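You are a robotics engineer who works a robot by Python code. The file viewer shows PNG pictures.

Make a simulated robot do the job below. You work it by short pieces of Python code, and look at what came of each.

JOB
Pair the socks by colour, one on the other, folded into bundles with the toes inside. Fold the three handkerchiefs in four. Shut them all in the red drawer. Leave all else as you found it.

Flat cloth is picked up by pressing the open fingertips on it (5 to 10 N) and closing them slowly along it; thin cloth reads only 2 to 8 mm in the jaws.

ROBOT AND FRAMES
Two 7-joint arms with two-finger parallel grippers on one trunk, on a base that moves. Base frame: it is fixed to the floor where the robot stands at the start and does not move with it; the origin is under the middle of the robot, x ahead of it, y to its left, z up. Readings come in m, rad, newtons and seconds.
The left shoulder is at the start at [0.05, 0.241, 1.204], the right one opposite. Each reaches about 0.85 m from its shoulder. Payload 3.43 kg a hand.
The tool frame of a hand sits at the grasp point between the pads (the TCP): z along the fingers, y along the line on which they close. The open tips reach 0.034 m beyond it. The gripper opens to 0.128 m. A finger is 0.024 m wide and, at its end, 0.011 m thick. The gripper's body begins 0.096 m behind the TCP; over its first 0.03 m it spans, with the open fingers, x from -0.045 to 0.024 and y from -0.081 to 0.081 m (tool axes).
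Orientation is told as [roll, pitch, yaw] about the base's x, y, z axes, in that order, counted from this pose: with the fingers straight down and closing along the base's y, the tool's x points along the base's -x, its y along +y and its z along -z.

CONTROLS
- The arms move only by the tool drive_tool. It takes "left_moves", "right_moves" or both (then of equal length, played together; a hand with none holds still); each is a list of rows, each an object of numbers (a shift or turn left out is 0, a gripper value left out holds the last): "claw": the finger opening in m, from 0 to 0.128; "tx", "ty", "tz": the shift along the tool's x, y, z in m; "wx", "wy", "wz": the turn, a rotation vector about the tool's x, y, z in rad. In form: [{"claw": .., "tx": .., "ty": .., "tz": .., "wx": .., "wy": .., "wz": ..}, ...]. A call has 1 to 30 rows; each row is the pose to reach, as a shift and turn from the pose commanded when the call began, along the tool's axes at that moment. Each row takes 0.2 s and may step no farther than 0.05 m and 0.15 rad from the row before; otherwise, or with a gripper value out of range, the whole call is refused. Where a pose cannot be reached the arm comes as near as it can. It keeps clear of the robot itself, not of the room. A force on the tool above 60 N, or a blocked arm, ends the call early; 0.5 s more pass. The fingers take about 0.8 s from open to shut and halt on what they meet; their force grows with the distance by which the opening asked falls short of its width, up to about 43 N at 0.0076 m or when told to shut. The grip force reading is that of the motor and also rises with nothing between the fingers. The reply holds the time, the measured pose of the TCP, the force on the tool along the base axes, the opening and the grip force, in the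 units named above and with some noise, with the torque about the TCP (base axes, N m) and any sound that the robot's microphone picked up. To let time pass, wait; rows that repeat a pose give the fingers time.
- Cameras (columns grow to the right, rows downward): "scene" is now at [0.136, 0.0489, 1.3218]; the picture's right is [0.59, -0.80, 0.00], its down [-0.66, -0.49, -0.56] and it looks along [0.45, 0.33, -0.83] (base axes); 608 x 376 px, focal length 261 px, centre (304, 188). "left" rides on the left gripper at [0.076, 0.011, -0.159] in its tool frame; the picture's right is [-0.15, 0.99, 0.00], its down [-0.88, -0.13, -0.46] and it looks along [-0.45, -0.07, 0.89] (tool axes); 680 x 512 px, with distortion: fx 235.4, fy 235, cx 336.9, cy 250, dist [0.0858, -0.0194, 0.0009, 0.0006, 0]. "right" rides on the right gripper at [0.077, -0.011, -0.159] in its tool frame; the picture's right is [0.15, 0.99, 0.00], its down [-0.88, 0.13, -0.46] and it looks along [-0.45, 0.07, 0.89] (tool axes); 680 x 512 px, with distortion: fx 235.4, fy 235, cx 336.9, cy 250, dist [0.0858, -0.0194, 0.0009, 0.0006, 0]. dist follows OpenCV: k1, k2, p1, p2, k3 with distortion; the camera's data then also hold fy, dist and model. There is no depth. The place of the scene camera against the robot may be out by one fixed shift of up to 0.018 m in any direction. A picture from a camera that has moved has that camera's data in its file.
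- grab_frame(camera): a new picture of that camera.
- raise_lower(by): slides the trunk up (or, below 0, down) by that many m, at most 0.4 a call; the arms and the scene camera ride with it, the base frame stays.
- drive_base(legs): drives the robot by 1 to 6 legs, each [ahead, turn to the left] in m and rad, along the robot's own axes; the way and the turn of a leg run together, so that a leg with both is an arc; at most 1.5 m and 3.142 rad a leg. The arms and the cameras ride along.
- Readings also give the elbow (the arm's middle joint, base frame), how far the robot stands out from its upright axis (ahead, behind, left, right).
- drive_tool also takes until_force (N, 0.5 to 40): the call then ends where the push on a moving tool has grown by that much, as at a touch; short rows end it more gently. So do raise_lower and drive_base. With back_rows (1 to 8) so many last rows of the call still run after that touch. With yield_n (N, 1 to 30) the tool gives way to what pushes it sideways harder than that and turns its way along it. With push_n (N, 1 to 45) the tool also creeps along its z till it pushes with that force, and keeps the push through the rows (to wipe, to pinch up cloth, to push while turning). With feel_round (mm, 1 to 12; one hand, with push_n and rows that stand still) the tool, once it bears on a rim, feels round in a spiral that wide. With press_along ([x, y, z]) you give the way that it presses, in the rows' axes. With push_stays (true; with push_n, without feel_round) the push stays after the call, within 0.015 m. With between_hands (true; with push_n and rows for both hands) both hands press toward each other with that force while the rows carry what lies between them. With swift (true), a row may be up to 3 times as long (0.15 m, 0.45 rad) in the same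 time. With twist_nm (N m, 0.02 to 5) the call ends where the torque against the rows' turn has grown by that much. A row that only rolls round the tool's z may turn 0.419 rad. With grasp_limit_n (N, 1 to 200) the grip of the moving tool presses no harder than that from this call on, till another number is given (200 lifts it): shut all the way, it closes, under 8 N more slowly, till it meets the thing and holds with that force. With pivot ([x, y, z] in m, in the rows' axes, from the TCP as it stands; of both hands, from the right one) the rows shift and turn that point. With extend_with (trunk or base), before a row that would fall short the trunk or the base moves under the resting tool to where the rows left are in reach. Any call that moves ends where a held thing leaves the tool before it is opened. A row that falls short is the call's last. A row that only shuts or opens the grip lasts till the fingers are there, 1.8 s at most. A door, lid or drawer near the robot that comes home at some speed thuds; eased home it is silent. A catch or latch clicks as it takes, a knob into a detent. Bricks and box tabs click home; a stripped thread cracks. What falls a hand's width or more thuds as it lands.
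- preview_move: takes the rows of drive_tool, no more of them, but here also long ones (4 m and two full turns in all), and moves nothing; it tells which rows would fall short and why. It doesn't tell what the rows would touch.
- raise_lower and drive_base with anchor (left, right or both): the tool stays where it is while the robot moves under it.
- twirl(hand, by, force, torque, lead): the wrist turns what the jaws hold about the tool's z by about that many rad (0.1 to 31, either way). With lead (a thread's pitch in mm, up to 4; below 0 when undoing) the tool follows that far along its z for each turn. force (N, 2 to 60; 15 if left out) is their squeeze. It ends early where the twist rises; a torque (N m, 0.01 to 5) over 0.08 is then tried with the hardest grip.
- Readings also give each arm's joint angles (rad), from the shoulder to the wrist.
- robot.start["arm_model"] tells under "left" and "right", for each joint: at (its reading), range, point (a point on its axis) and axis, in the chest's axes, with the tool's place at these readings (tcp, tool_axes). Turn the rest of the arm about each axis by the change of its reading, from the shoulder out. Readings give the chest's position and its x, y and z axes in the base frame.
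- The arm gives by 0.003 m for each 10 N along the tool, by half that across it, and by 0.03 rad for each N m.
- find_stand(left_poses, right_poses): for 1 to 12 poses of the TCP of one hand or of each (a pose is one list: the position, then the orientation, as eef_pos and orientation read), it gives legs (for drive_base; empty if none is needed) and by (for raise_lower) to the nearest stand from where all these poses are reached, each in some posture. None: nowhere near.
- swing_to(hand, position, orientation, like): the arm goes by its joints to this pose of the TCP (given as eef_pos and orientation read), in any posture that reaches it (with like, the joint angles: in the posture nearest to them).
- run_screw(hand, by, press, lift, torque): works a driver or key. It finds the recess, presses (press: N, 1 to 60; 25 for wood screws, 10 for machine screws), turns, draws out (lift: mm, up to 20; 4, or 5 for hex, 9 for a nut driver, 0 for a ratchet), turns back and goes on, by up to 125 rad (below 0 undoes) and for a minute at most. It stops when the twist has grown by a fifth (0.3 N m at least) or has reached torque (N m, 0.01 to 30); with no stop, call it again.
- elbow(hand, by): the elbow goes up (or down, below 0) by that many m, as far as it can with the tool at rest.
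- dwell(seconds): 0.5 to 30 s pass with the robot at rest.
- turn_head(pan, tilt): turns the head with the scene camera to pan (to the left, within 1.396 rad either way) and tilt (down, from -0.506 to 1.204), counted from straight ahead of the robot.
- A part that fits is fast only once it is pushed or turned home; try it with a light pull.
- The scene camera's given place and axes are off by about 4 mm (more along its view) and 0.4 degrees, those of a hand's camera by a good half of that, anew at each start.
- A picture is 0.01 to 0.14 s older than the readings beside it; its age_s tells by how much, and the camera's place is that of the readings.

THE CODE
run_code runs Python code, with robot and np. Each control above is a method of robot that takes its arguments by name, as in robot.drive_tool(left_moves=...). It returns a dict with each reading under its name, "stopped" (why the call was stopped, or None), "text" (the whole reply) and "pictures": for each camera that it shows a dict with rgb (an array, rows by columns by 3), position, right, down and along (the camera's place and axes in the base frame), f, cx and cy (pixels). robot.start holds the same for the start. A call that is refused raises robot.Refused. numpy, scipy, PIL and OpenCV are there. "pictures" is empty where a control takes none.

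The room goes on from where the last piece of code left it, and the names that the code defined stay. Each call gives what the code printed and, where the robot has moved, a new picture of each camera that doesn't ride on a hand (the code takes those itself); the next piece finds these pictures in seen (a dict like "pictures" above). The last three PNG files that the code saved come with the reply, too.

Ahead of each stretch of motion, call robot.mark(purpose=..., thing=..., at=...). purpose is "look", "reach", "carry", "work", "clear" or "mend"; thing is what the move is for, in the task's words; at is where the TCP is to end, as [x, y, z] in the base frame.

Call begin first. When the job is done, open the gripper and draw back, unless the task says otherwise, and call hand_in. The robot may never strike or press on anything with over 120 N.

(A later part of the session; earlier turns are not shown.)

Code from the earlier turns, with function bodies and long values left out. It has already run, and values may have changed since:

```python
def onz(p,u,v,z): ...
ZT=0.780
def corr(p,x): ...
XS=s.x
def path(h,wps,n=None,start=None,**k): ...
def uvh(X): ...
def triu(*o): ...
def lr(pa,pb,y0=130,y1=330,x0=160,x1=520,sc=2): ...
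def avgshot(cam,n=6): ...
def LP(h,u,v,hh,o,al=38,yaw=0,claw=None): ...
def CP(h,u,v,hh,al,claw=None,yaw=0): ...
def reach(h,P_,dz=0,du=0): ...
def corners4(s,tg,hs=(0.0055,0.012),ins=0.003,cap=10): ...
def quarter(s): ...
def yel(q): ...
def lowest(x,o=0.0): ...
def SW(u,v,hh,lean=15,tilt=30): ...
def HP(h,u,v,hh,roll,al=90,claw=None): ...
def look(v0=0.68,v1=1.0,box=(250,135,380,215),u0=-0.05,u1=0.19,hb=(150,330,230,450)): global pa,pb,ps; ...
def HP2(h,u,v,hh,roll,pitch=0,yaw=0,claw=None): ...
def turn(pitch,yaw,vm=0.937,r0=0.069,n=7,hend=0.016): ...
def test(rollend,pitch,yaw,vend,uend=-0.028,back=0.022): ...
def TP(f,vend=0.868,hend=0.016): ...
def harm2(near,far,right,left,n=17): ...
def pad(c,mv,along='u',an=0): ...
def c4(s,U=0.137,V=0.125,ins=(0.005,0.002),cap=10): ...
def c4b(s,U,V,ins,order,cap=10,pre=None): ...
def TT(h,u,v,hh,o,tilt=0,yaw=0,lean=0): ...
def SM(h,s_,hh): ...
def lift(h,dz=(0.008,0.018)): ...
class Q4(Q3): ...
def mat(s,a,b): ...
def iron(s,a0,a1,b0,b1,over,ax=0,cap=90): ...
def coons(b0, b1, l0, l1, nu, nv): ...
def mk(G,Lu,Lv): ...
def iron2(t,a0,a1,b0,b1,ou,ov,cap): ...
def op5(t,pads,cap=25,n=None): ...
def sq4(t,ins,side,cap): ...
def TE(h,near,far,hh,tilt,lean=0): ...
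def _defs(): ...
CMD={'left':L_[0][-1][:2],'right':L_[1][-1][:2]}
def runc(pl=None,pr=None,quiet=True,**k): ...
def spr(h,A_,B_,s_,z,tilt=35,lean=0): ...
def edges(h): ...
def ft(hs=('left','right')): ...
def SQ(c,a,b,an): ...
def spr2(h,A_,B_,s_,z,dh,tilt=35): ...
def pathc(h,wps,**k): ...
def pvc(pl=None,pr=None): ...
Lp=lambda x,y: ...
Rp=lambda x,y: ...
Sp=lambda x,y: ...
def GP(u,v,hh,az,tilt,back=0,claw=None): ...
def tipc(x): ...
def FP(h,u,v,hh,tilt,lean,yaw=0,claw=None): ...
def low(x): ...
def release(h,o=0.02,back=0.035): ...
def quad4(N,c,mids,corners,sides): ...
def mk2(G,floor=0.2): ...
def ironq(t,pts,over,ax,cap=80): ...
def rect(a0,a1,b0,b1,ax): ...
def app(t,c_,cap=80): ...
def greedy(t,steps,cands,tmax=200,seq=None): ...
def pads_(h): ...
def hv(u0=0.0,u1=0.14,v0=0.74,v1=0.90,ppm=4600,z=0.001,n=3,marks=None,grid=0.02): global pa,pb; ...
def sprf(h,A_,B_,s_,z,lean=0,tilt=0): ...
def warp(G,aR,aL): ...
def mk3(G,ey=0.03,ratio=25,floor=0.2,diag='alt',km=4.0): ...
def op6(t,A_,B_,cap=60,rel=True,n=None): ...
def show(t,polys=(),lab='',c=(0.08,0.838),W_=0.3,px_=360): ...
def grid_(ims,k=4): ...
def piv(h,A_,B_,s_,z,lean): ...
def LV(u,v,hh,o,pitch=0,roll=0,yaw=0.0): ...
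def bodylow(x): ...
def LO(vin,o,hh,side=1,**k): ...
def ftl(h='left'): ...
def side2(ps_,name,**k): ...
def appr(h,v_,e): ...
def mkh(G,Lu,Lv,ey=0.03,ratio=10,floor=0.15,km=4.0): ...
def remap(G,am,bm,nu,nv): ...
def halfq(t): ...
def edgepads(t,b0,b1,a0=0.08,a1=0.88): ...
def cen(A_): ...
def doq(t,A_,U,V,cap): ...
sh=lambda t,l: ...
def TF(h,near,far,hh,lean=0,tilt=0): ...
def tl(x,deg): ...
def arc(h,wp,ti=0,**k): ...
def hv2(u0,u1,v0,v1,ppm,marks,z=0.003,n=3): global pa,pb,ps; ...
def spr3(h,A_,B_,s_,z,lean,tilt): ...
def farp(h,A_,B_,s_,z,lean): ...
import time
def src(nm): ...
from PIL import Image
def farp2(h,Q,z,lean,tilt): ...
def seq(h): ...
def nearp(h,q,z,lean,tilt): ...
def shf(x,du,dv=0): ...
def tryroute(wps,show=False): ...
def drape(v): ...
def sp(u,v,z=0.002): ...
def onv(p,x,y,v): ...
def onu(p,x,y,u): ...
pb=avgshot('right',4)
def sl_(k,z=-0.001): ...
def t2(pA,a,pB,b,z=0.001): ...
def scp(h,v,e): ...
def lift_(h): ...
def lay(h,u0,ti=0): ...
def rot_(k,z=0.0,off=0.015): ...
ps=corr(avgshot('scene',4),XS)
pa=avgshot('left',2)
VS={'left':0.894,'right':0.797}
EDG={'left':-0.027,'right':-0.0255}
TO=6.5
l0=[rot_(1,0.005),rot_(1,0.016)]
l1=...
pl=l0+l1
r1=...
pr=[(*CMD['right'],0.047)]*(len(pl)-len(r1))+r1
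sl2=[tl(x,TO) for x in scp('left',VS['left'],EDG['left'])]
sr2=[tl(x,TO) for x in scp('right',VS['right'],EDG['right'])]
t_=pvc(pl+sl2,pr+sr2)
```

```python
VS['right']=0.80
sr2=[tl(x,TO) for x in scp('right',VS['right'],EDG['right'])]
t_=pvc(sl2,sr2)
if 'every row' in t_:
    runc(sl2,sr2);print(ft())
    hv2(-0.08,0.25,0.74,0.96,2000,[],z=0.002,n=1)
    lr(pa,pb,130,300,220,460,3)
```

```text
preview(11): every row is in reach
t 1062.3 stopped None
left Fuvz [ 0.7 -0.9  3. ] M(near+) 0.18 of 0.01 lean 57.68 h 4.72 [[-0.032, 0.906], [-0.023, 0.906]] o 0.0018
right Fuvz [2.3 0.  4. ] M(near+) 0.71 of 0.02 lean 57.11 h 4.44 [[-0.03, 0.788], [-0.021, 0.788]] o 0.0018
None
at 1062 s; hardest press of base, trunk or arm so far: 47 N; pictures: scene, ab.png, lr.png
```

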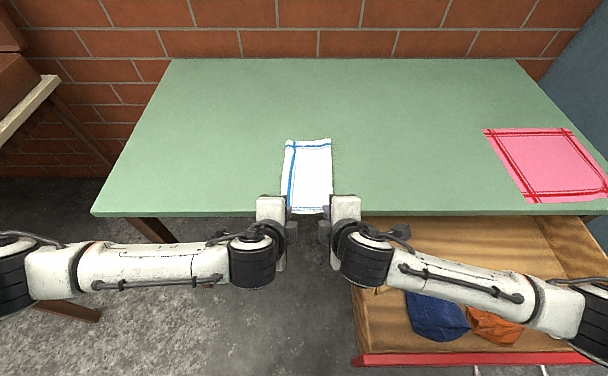

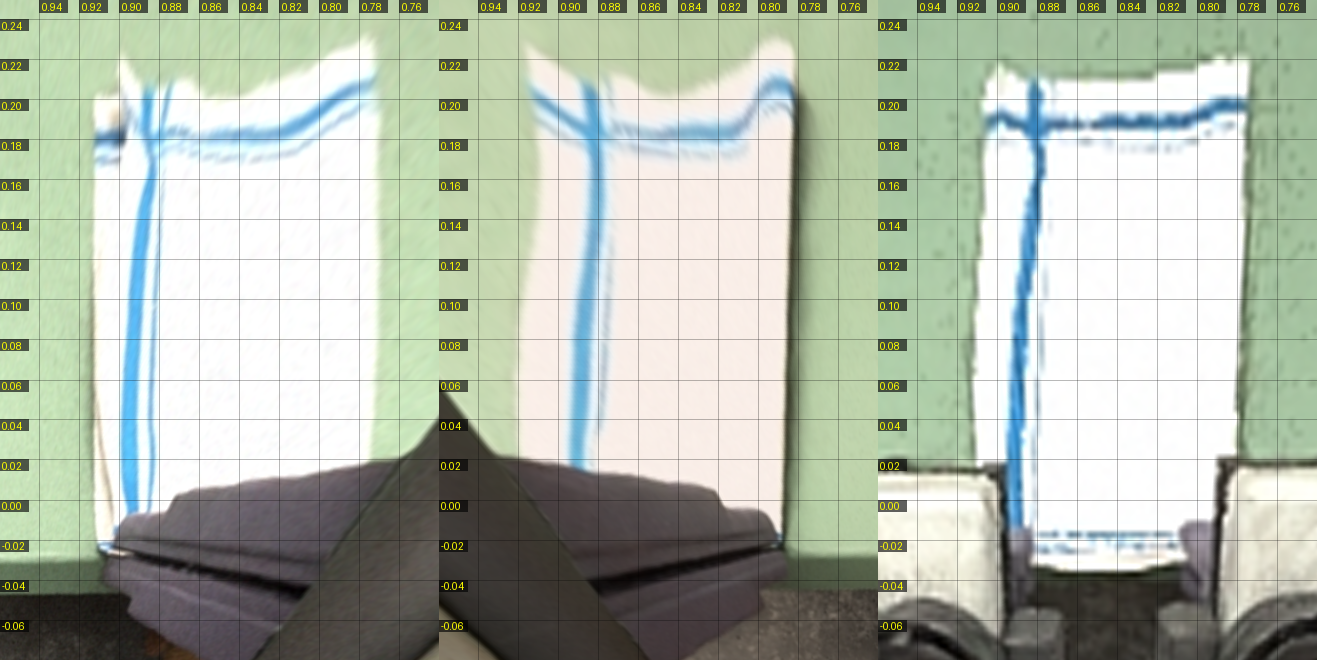

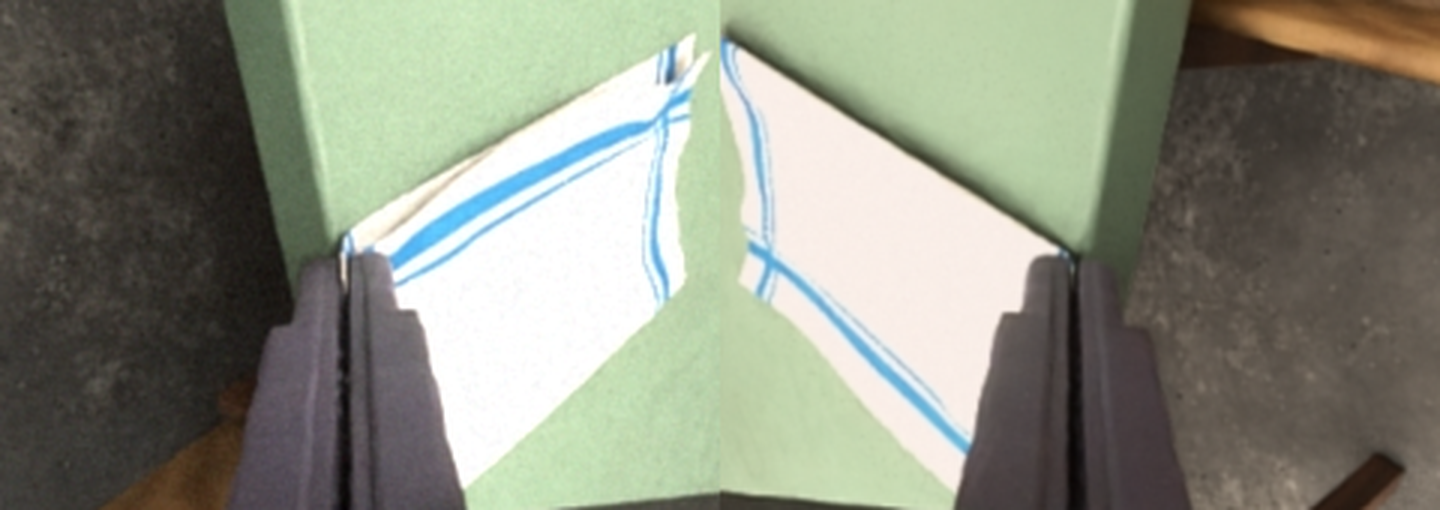

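```python
def lift2(h,uu=-0.10): return path(h,[tl(x,TO) for x in(CP(h,-0.046,VS[h],0.03,41,0),CP(h,-0.078,VS[h],0.068,25,0),CP(h,uu,VS[h],0.102,10,0))],start=CMD[h],claw0=0,n=11)
pl,pr=lift2('left'),lift2('right')
TG={'left':(0.056,0.894),'right':(0.056,0.80)}
fut=lambda h:[tl(CP(h,a,VS[h],b,c,0),TO) for a,b,c in((-0.115,0.102,8),(-0.05,0.115,12),(0.01,0.075,7),(0.056,0.01,0))]
t_=pvc(pl+fut('left'),pr+fut('right'))
if 'every row' in t_:
    robot.mark(purpose='work',thing='white handkerchief',at=[float(x) for x in fut('left')[-1][0]])
    runc(pl,pr);print(ft());time.sleep(2)
    hv2(-0.08,0.18,0.74,0.96,2300,[],z=0.002,n=1)
    lr(pa,pb,100,330,160,520,2)
```

```text
preview(15): every row is in reach
t 1065.0 stopped None
left Fuvz [1.3 1.2 0.7] M(near+) 0.04 of 0.00 lean 10.09 h 100.97 [[-0.106, 0.906], [-0.094, 0.906]] o 0.0018
right Fuvz [ 2.7 -1.6  1. ] M(near+) 0.38 of 0.01 lean 10.04 h 100.31 [[-0.106, 0.788], [-0.094, 0.788]] o 0.0018
None
at 1066 s; hardest press of base, trunk or arm so far: 47 N; pictures: scene, ab.png, lr.png
```

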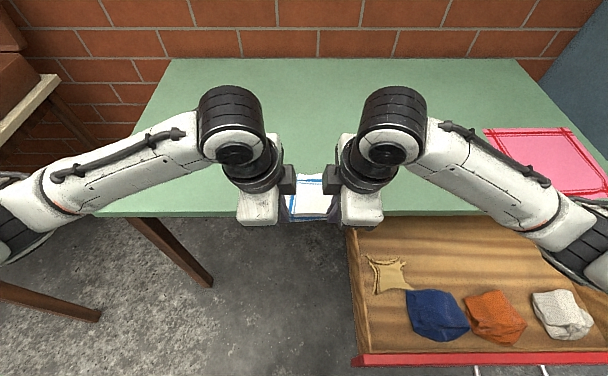

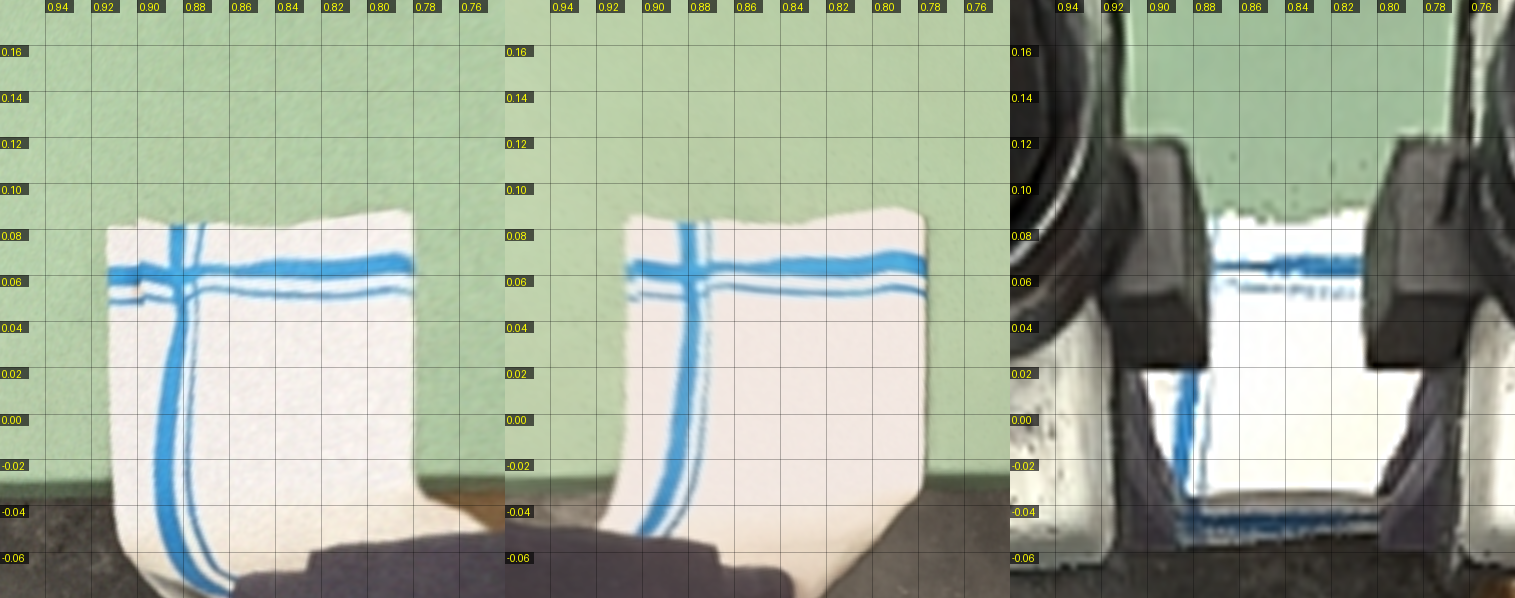

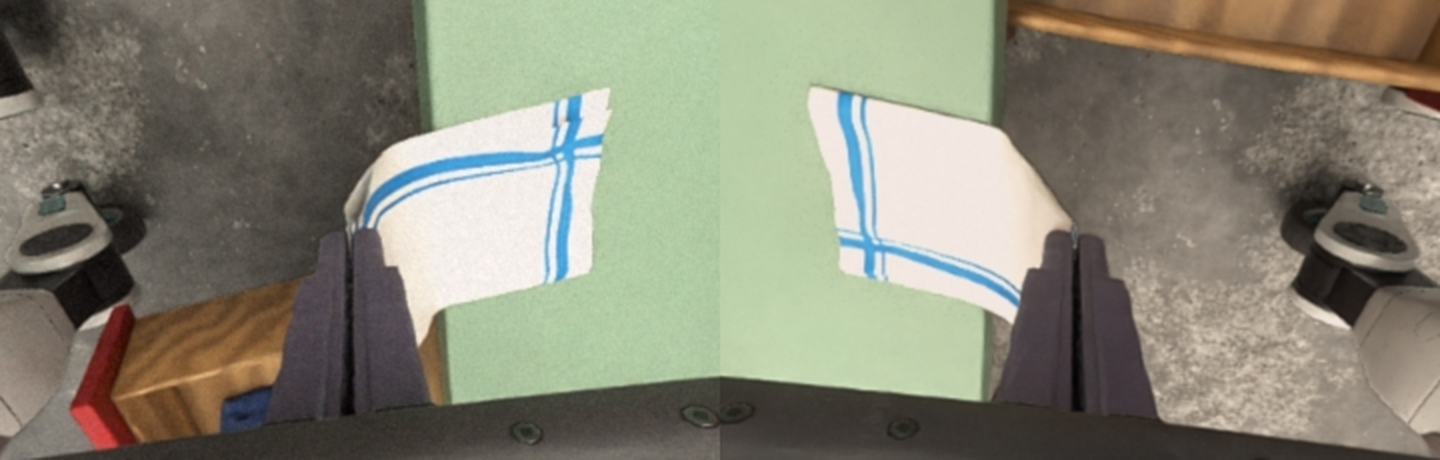

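```python
TG={'left':(0.050,0.896),'right':(0.054,0.797)}
wp=[(-0.106,0.103,9,0),(-0.06,0.113,11,0.1),(-0.015,0.096,9,0.4),(0.021,0.062,5,0.7),(0.042,0.034,2,0.9),(0.050,0.021,0,1)]
pl,pr=arc('left',wp,TO,n=16),arc('right',wp,TO,n=16)
print([np.round(uvh(x[0]+x[1][:,2]*0.034)[[0,2]],3).tolist() for x in pl])
t_=pvc(pl,pr)
if 'every row' in t_:
    runc(pl,pr);print(ft());time.sleep(1.5)
    hv2(-0.08,0.14,0.74,0.96,2300,[],z=0.002,n=1)
    lr(pa,pb,130,330,160,520,2)
```

```text
[[-0.104, 0.103], [-0.103, 0.105], [-0.089, 0.109], [-0.07, 0.112], [-0.055, 0.113], [-0.041, 0.109], [-0.027, 0.103], [-0.015, 0.096], [-0.003, 0.088], [0.007, 0.078], [0.017, 0.067], [0.026, 0.056], [0.035, 0.045], [0.043, 0.033], [0.048, 0.024], [0.05, 0.021]]
preview(16): every row is in reach
t 1069.6 stopped None
left Fuvz [ 0.6 -1.4  2.6] M(near+) -0.24 of 0.02 lean 0.31 h 19.46 [[0.044, 0.908], [0.056, 0.908]] o 0.0018
right Fuvz [0.8 2.2 2.4] M(near+) 0.24 of 0.02 lean -0.09 h 19.83 [[0.048, 0.786], [0.061, 0.786]] o 0.0018
None
at 1070 s; hardest press of base, trunk or arm so far: 47 N; pictures: scene, ab.png, lr.png
```

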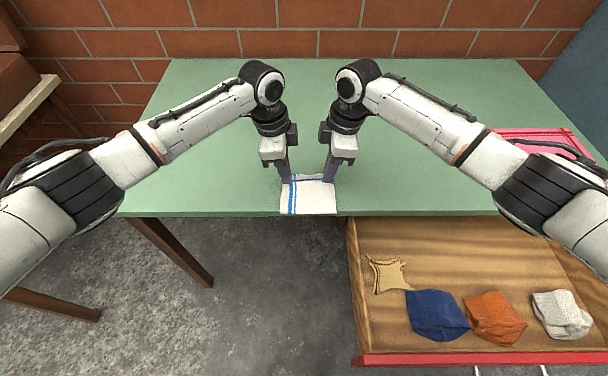

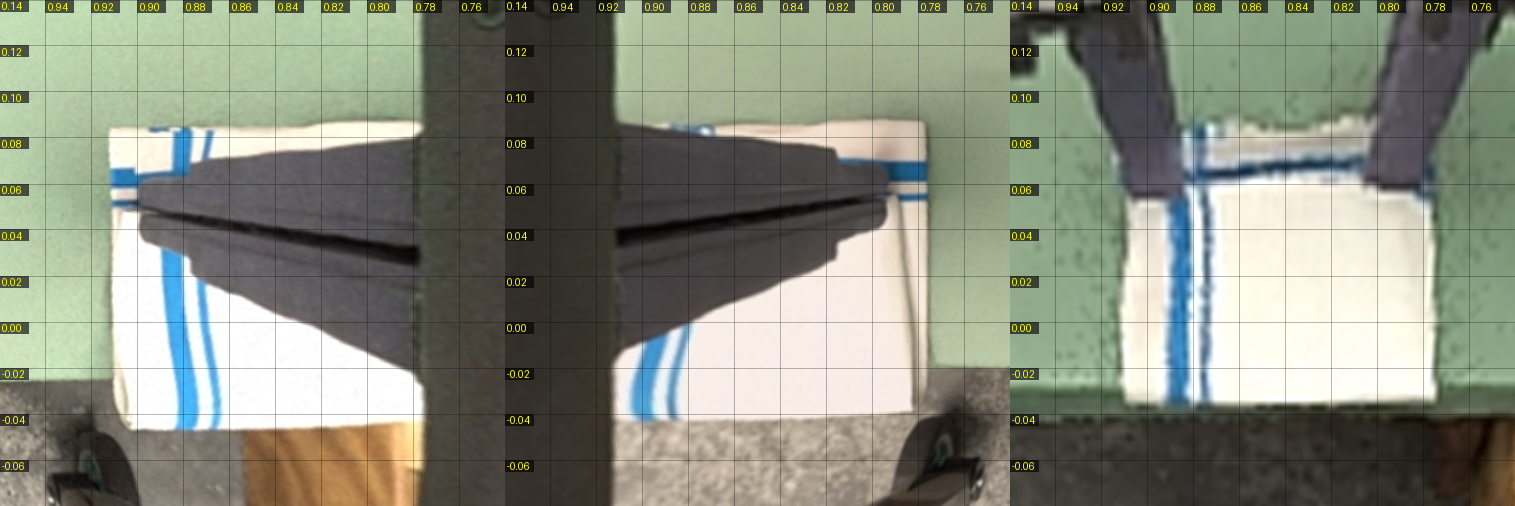

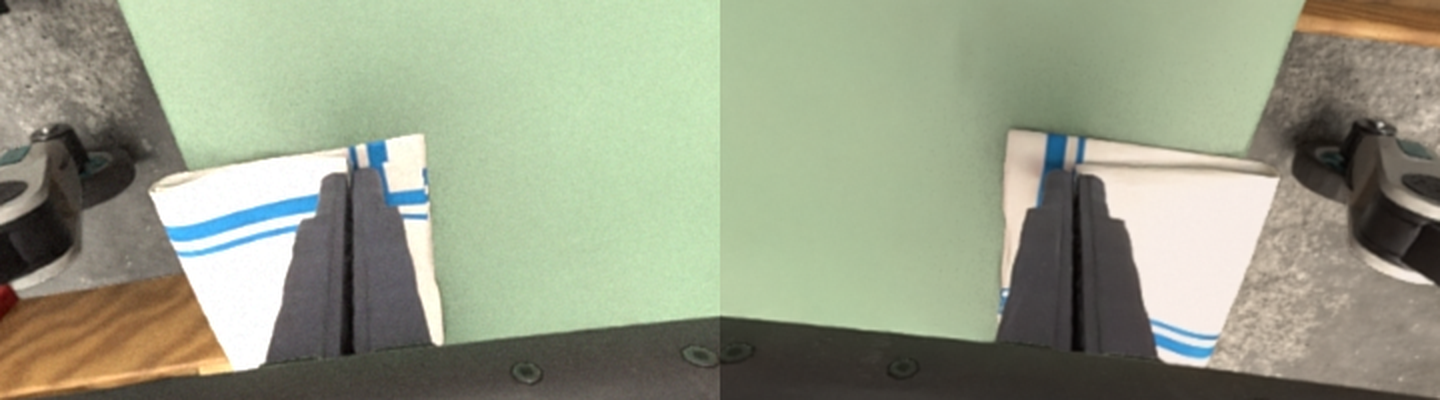

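```python
TG={'left':(0.054,0.896),'right':(0.057,0.795)}
def lay2(h,u0,hh,ti):
    u,v=TG[h]
    o=[CP(h,(u0+u)/2,v,(0.02+hh)/2,0,0),CP(h,u,v,hh,0,0),CP(h,u+0.006,v,hh,0,0.012),CP(h,u+0.016,v,hh,0,0.032),CP(h,u+0.018,v,hh,0,0.036),CP(h,u+0.018,v,hh+0.01,0,0.036),CP(h,u+0.016,v,0.036,0,0.036)]
    return [tl(x,ti) for x in o]
pl,pr=lay2('left',0.05,0.009,TO),lay2('right',0.054,0.011,TO)
t_=pvc(pl,pr)
if 'every row' in t_:
    runc(pl,pr);print(ft());time.sleep(1)
    hv2(-0.08,0.14,0.74,0.96,2300,[],z=0.004,n=1)
    lr(pa,pb,130,330,160,520,2)
```

```text
preview(7): every row is in reach
t 1071.8 stopped None
left Fuvz [-1.3  0.2  0. ] M(near+) -0.35 of 0.00 lean 0.17 h 35.03 [[0.047, 0.908], [0.094, 0.908]] o 0.0356
right Fuvz [ 3.5 -1.4  3. ] M(near+) 0.74 of 0.07 lean -0.11 h 34.06 [[0.05, 0.783], [0.097, 0.783]] o 0.0364
None
at 1072 s; hardest press of base, trunk or arm so far: 47 N; pictures: scene, ab.png, lr.png
```

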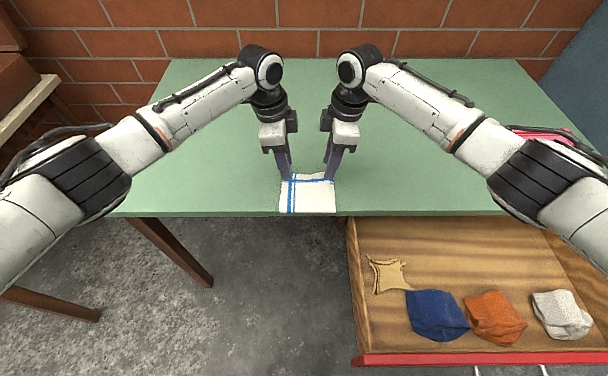

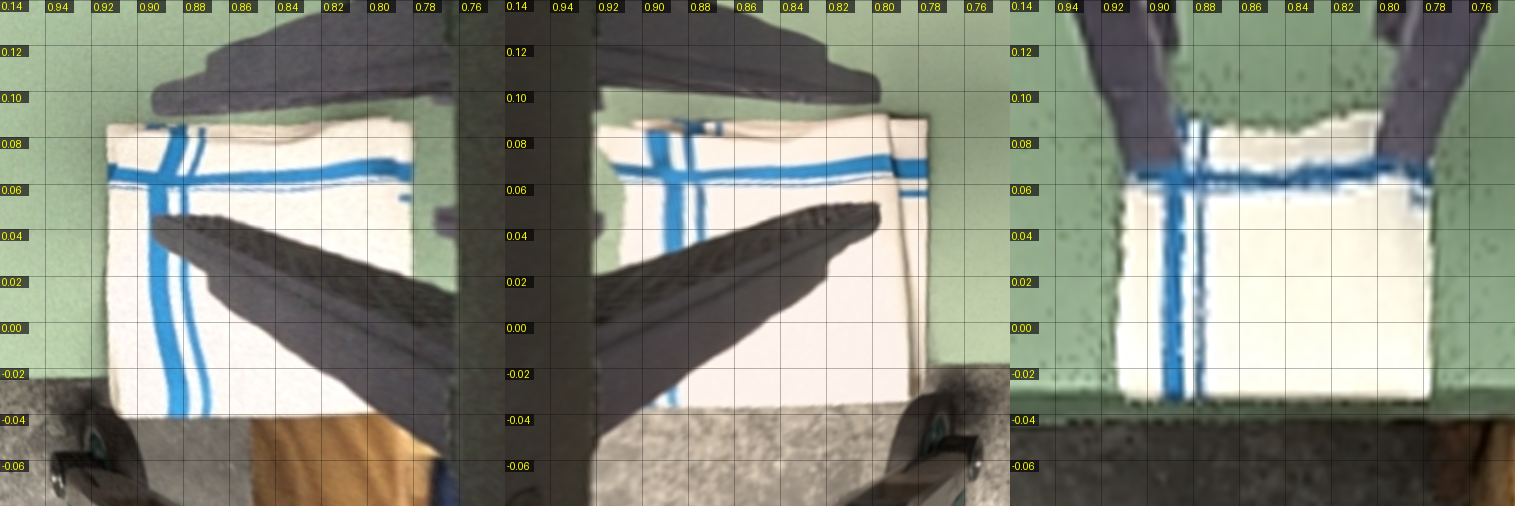

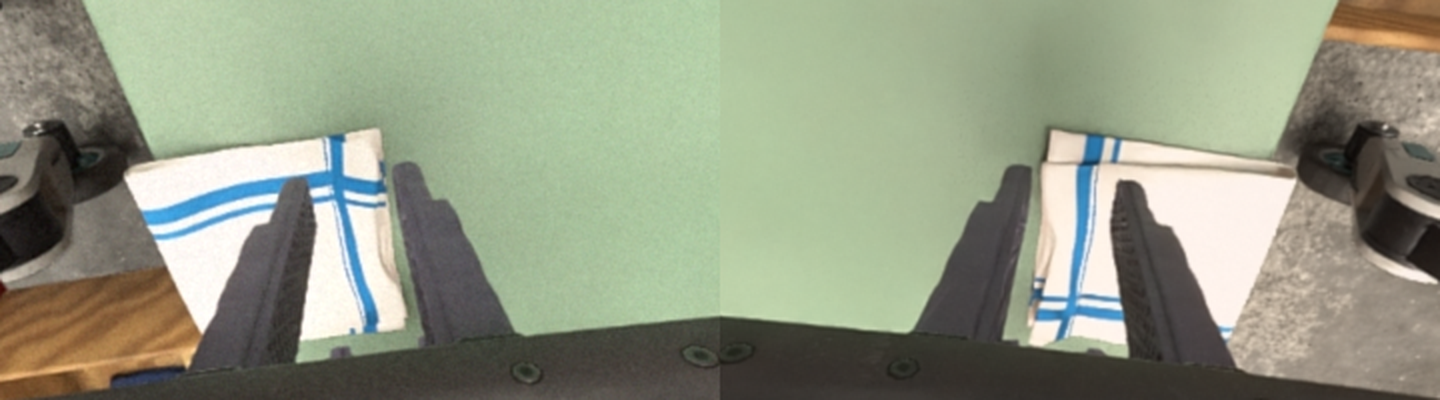

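```python
l1=path('left',[tl(TT('left',0.06,0.95,0.05,0.04,0,0,3),4),TT('left',-0.02,1.13,0.05,0.047,0,0,18)],start=CMD['left'],claw0=0.036,n=12)
P_=lambda du,z:TT('right',0.031+du,0.846,z,0.046,0)
r1=path('right',[tl(TT('right',0.058,0.805,0.038,0.04),5),P_(0,0.028),P_(0,0.008)],start=CMD['right'],claw0=0.036,n=9)+[P_(0,0.003),P_(0,0.0005),P_(-0.003,0.0005),P_(-0.009,0.0005),P_(-0.0135,0.0005),P_(-0.0145,0.0005)]
l1+=[l1[-1]]*(len(r1)-len(l1))
print([round(uvh(a[0])[1]-uvh(b[0])[1],3) for a,b in zip(l1,r1)])
t_=pvc(l1,r1)
if 'every row' in t_:
    robot.mark(purpose='carry',thing='white handkerchief',at=[float(x) for x in r1[-1][0]])
    runc(l1,r1);print(ft())
    ps=corr(avgshot('scene',4),XS);pb=avgshot('right',2)
    side2([pb,ps],'w.png',u0=-0.08,u1=0.12,v0=0.75,v1=0.95,ppm=3000,z=0.004,grid=0.02)
```

```text
[np.float64(0.113), np.float64(0.126), np.float64(0.14), np.float64(0.149), np.float64(0.158), np.float64(0.172), np.float64(0.194), np.float64(0.217), np.float64(0.24), np.float64(0.262), np.float64(0.279), np.float64(0.284), np.float64(0.284), np.float64(0.284), np.float64(0.284)]
preview(15): every row is in reach
t 1075.6 stopped None
left Fuvz [ 1.4 -0.3  0. ] M(near+) 0.07 of 0.00 lean 18.73 h 58.62 [[-0.047, 1.142], [0.007, 1.142]] o 0.0468
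right Fuvz [3.4 0.2 3.3] M(near+) 0.56 of 0.09 lean 0.12 h 1.50 [[-0.011, 0.834], [0.045, 0.834]] o 0.0443
None
at 1076 s; hardest press of base, trunk or arm so far: 47 N; pictures: scene, w.png
```

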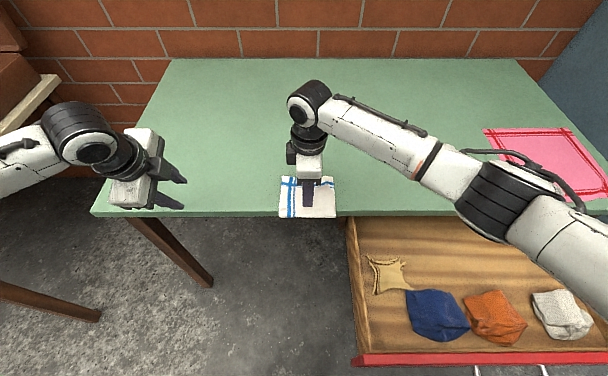

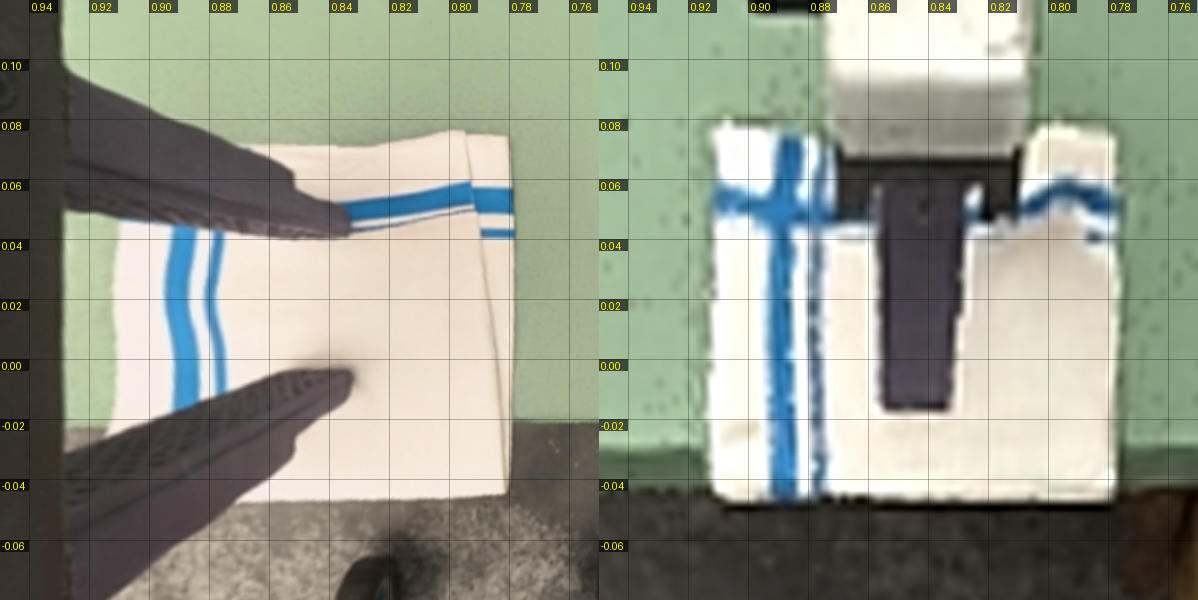

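```python
h='right';e=-0.026;vv=0.846
r0=[P_(-0.0145,0.006),P_(-0.0145,0.018)]
r1=path(h,[TT(h,-0.01,vv,0.042,0.047,0,0,16),LP(h,-0.072,vv,0.026,0.047,38),LP(h,e-0.048,vv,0.002,0.047,45)],start=r0[-1][:2],claw0=0.046,n=10)
pr=r0+r1
t_=pvc(None,pr+scp(h,vv,e))
if 'every row' in t_:
    robot.mark(purpose='reach',thing='white handkerchief',at=[float(x) for x in scp(h,vv,e)[-1][0]])
    runc(None,pr+scp(h,vv,e));print(ft())
    pb=avgshot('right',2);Image.fromarray(pb['rgb'][110:350,160:520]).resize((1080,720),Image.LANCZOS).save('r.png')
```

```text
preview(23): every row is in reach
t 1080.8 stopped None
left Fuvz [ 1.3 -0.5 -0.1] M(near+) 0.02 of -0.00 lean 18.73 h 58.62 [[-0.047, 1.142], [0.007, 1.142]] o 0.0468
right Fuvz [4.6 0.7 5.9] M(near+) 1.26 of 0.03 lean 57.96 h 5.29 [[-0.032, 0.834], [-0.023, 0.834]] o 0.0025
None
at 1081 s; hardest press of base, trunk or arm so far: 47 N; pictures: scene, r.png
```

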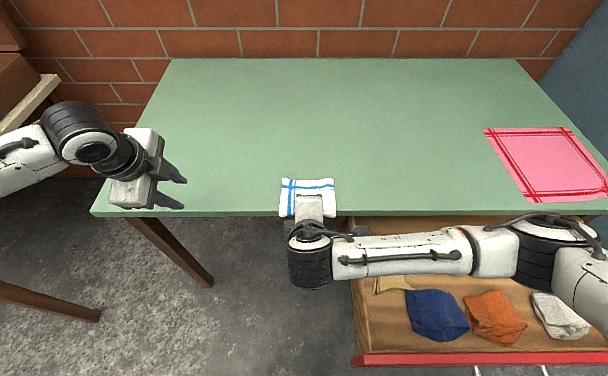

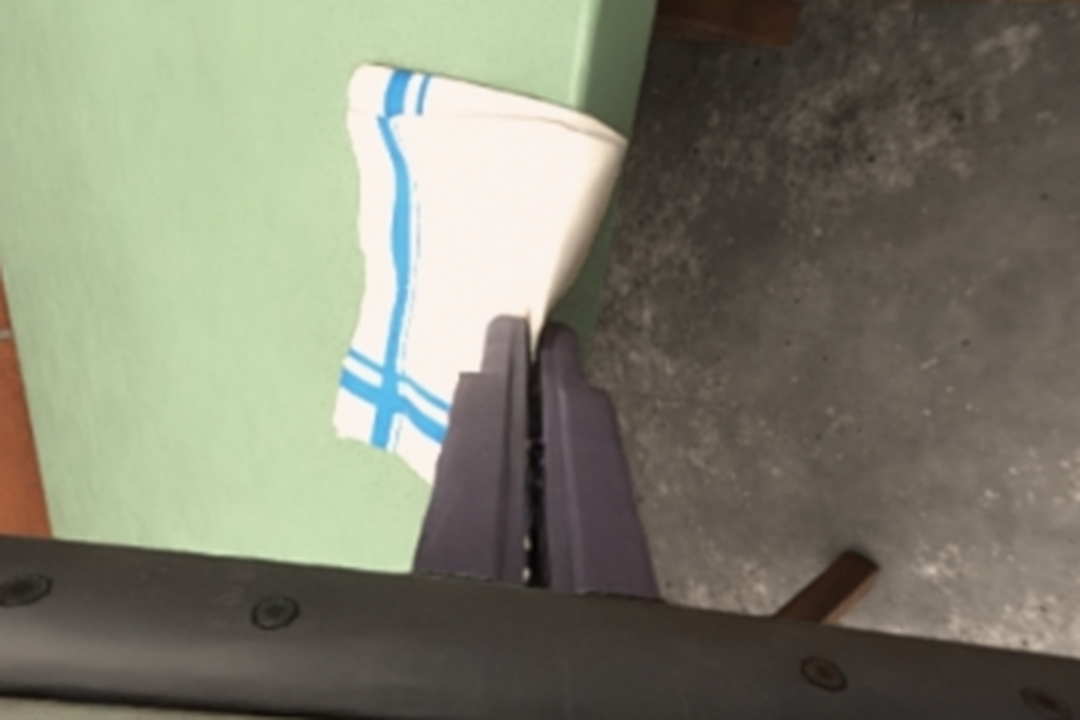

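```python
h='right';v=0.459
pr=path(h,[CP(h,-0.034,vv,0.04,44,0),CP(h,-0.052,vv-0.005,0.09,41,0),CP(h,-0.08,0.79,0.105,36,0),CP(h,-0.09,0.60,0.075,28,0),CP(h,-0.088,v,0.03,28,0)],start=CMD[h],claw0=0,v=0.14)
def drp(v): return [CP(h,-0.072,v,-0.005,30,0),CP(h,-0.048,v,-0.04,30,0),CP(h,-0.047,v,-0.058,30,0),CP(h,-0.07,v,-0.085,28,0),CP(h,-0.098,v,-0.116,26,0),CP(h,-0.122,v,-0.143,24,0)]
t_=pvc(None,pr+drp(v))
if 'every row' in t_:
    robot.mark(purpose='carry',thing='white handkerchief',at=[float(x) for x in CP(h,-0.14,v,-0.16,21,0)[0]])
    runc(None,pr)
    print(ft())
    pb=avgshot('right',2);Image.fromarray(pb['rgb'][100:350,160:520]).resize((1080,750),Image.LANCZOS).save('r.png')
    ps=corr(avgshot('scene',4),XS);Image.fromarray(ps['rgb'][170:340,360:600]).resize((1200,850),Image.LANCZOS).save('s.png')
```

```text
preview(26): every row is in reach
t 1085.3 stopped None
left Fuvz [ 1.3 -0.4 -0.2] M(near+) 0.02 of -0.01 lean 18.60 h 58.61 [[-0.047, 1.142], [0.008, 1.142]] o 0.0468
right Fuvz [1.4 2.3 4.1] M(near+) 0.64 of 0.02 lean 30.49 h 29.71 [[-0.094, 0.446], [-0.082, 0.446]] o 0.0022
None
at 1087 s; hardest press of base, trunk or arm so far: 47 N; pictures: scene, r.png, s.png
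```

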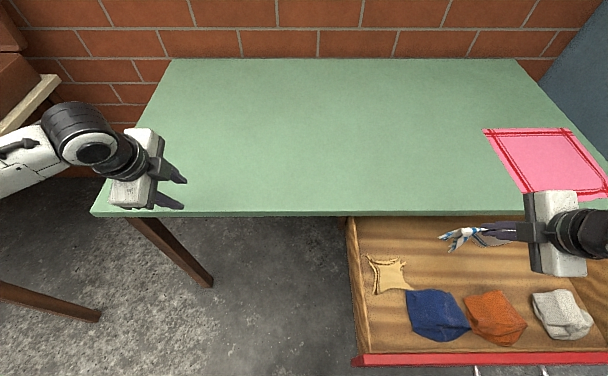

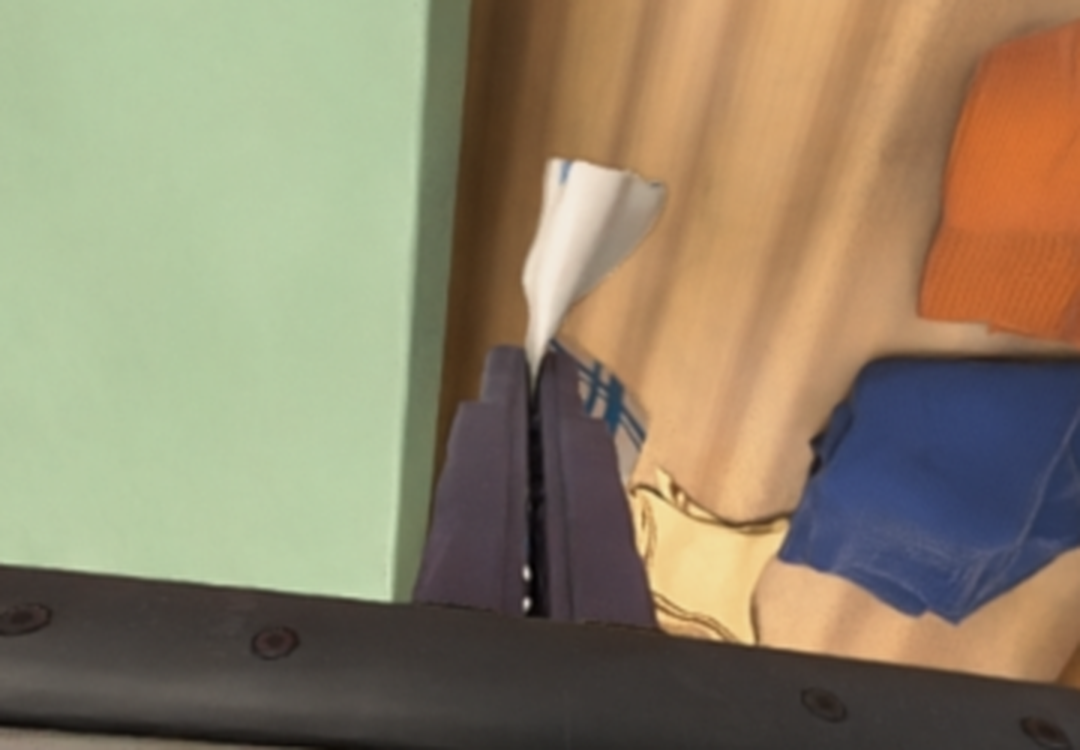

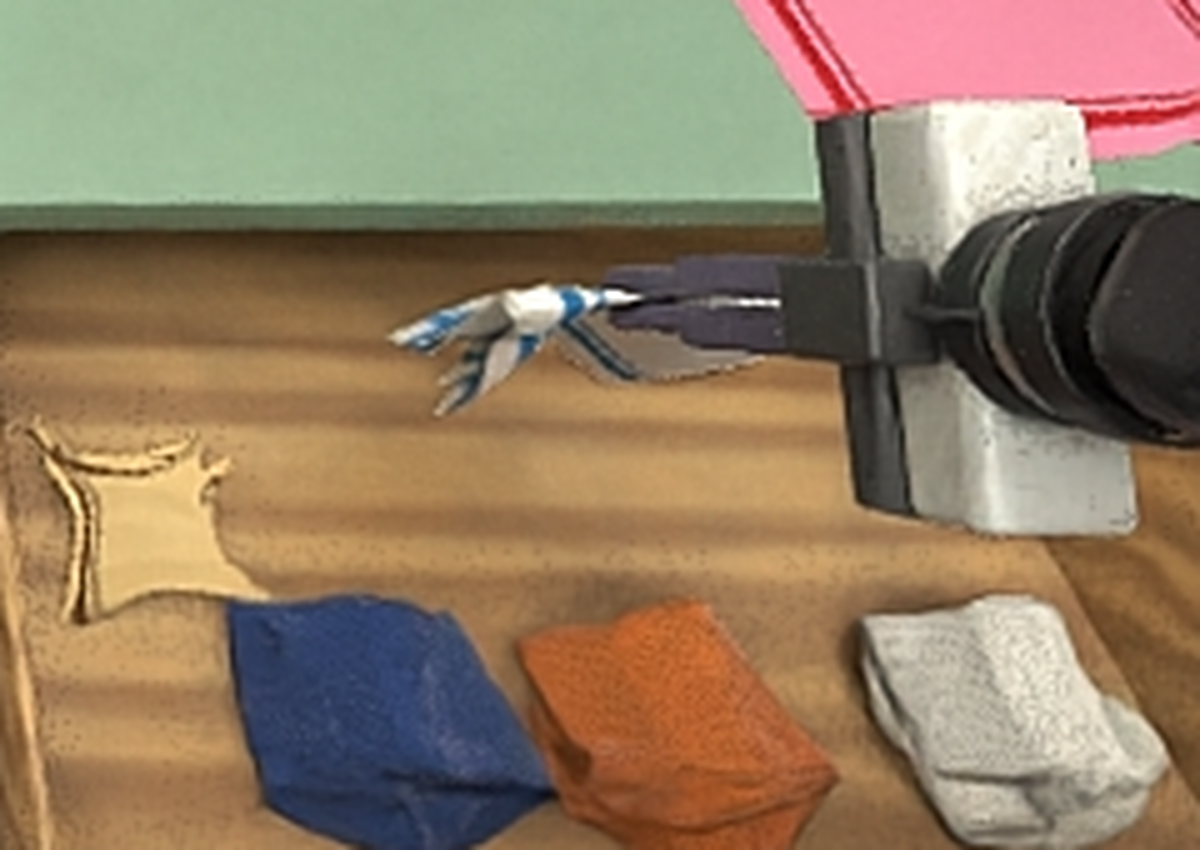

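```python
S=lambda x,y:(360+x/5-0.4,170+y/5-0.4);Rr_=lambda x,y:(160+x/3-0.33,100+y/3-0.33)
print('near L',triu((ps,*S(435,412)),(pb,*Rr_(646,437))))
for v_ in(0.51,0.52,0.53): print(v_,'nearL',onv(ps,*S(435,412),v_),'farL',onv(ps,*S(390,340),v_))
for hh in(-0.06,-0.075,-0.09): print(hh,'nearR',uvh(onz(pb,*Rr_(665,185),ZT+hh)),'farR',uvh(onz(pb,*Rr_(550,160),ZT+hh)),'mid',uvh(onz(ps,*S(635,378),ZT+hh)))
```

```text
near L (array([-0.102,  0.505, -0.067]), [0.0008, 0.0008])
0.51 nearL [-0.106  0.51  -0.058] farL [-0.06   0.51  -0.077]
0.52 nearL [-0.113  0.52  -0.04 ] farL [-0.068  0.52  -0.059]
0.53 nearL [-0.121  0.53  -0.023] farL [-0.077  0.53  -0.041]
-0.06 nearR [-0.087  0.406 -0.06 ] farR [-0.04   0.405 -0.06 ] mid [-0.088  0.405 -0.06 ]
-0.075 nearR [-0.082  0.407 -0.075] farR [-0.033  0.407 -0.075] mid [-0.081  0.394 -0.075]
-0.09 nearR [-0.078  0.409 -0.09 ] farR [-0.025  0.408 -0.09 ] mid [-0.075  0.383 -0.09 ]
at 1087 s; hardest press of base, trunk or arm so far: 47 N; pictures: none, as the robot has not moved
```

```python
def drp(v): return [CP(h,-0.074,v,0.0,38,0),CP(h,-0.052,v,-0.034,45,0),CP(h,-0.033,v,-0.053,45,0),CP(h,-0.06,v,-0.072,42,0),CP(h,-0.09,v,-0.098,35,0),CP(h,-0.116,v,-0.13,28,0)]
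pr=path(h,drp(v)[:3],start=CMD[h],claw0=0,n=8)
pr+=path(h,drp(v)[3:],start=pr[-1][:2],claw0=0,n=10)
for b in pr: print(np.round(uvh(b[0]+b[1][:,2]*0.034)[[0,2]],3),end=' ')
t_=pvc(None,pr)
if 'every row' in t_:
    runc(None,pr)
    print(ft())
    pb=avgshot('right',2);Image.fromarray(pb['rgb'][100:350,160:520]).resize((1080,750),Image.LANCZOS).save('r.png')
    ps=corr(avgshot('scene',4),XS);Image.fromarray(ps['rgb'][170:340,360:600]).resize((1200,850),Image.LANCZOS).save('s.png')
```

```text
[-0.087  0.028] [-0.085  0.022] [-0.08   0.011] [-0.073 -0.002] [-0.064 -0.018] [-0.051 -0.036] [-0.038 -0.049] [-0.033 -0.053] [-0.037 -0.056] [-0.048 -0.063] [-0.061 -0.073] [-0.072 -0.081] [-0.081 -0.089] [-0.09  -0.098] [-0.099 -0.108] [-0.108 -0.119] [-0.114 -0.127] [-0.116 -0.13 ] preview(18): every row is in reach
t 1093.6 stopped None
left Fuvz [ 1.2 -0.3 -0.1] M(near+) 0.01 of -0.00 lean 18.60 h 58.51 [[-0.047, 1.142], [0.008, 1.142]] o 0.0468
right Fuvz [ 2.3 -1.   3.8] M(near+) 0.75 of 0.02 lean 30.34 h -130.42 [[-0.121, 0.447], [-0.11, 0.447]] o 0.0022
None
at 1095 s; hardest press of base, trunk or arm so far: 47 N; pictures: scene, r.png, s.png
```

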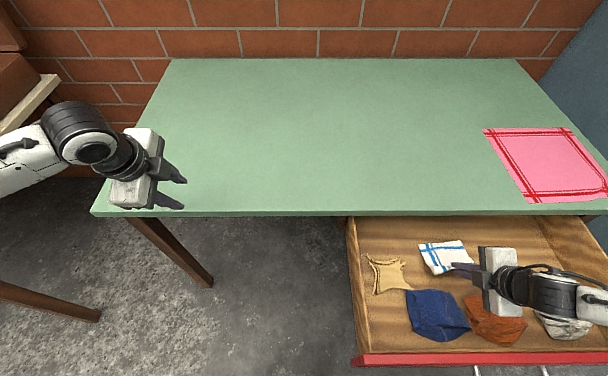

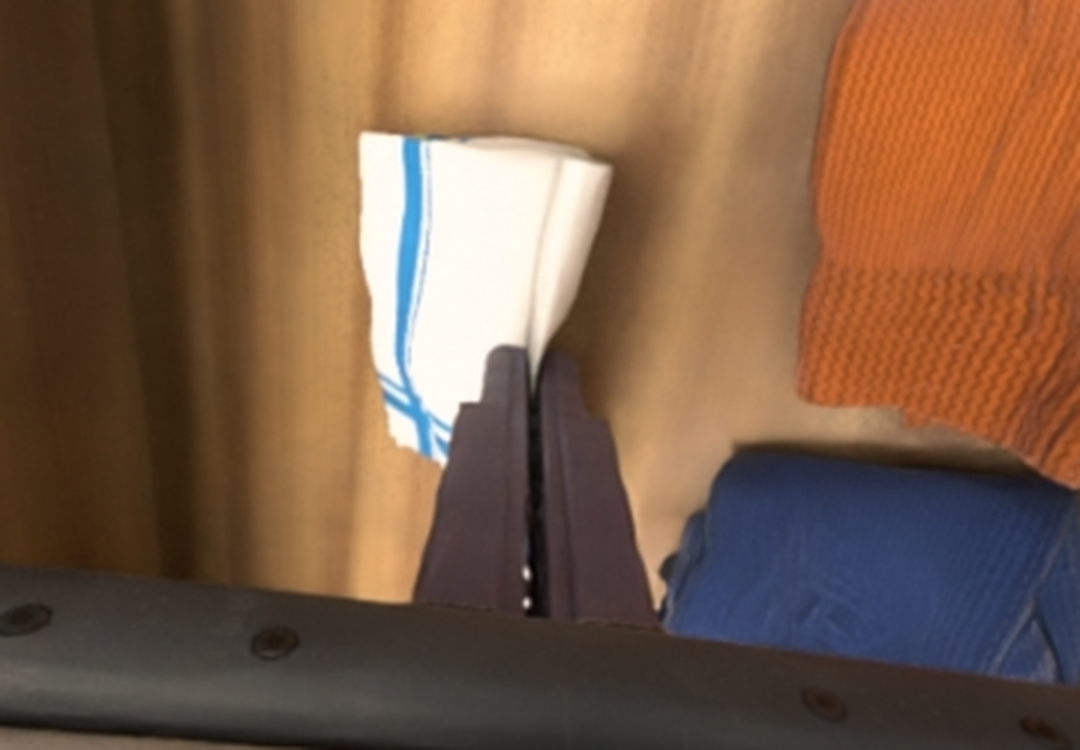

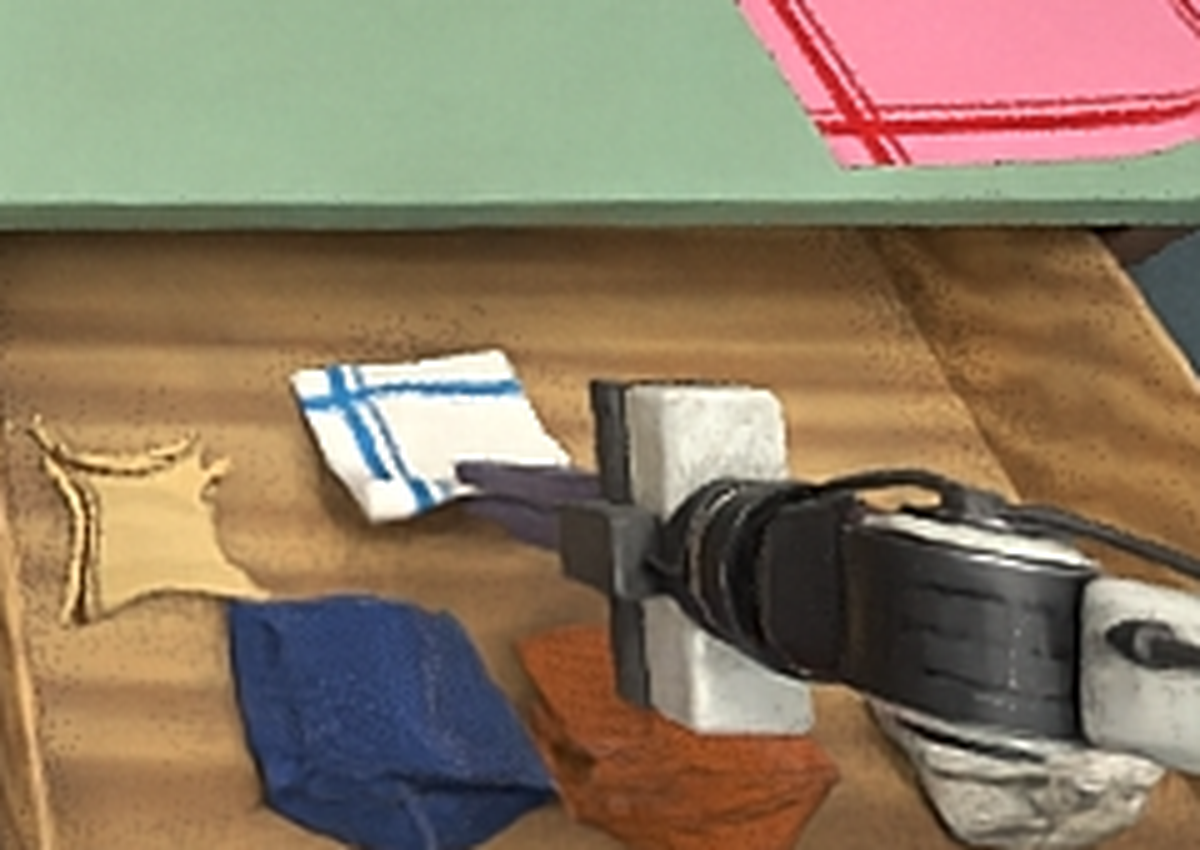

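```python
v=0.457
pr=[CP(h,-0.120,0.4585,-0.136,27,0),CP(h,-0.128,0.458,-0.147,25,0),CP(h,-0.135,v,-0.156,23,0),CP(h,-0.139,v,-0.161,21,0),LP(h,-0.148,v,-0.163,0.012,19),LP(h,-0.161,v,-0.163,0.025,16),LP(h,-0.166,v,-0.163,0.027,15)]
t_=pvc(None,pr)
runc(None,pr)
print(ft())
pb=avgshot('right',2);Image.fromarray(pb['rgb'][100:350,160:520]).resize((1080,750),Image.LANCZOS).save('r.png')
```

```text
preview(7): every row is in reach
t 1097.3 stopped None
left Fuvz [ 1.3 -0.3 -0.1] M(near+) 0.03 of -0.00 lean 18.73 h 58.62 [[-0.047, 1.141], [0.008, 1.142]] o 0.0468
right Fuvz [3.6 0.2 2.3] M(near+) 1.01 of 0.04 lean 15.55 h -159.74 [[-0.17, 0.445], [-0.136, 0.445]] o 0.0252
None
at 1098 s; hardest press of base, trunk or arm so far: 47 N; pictures: scene, r.png
```

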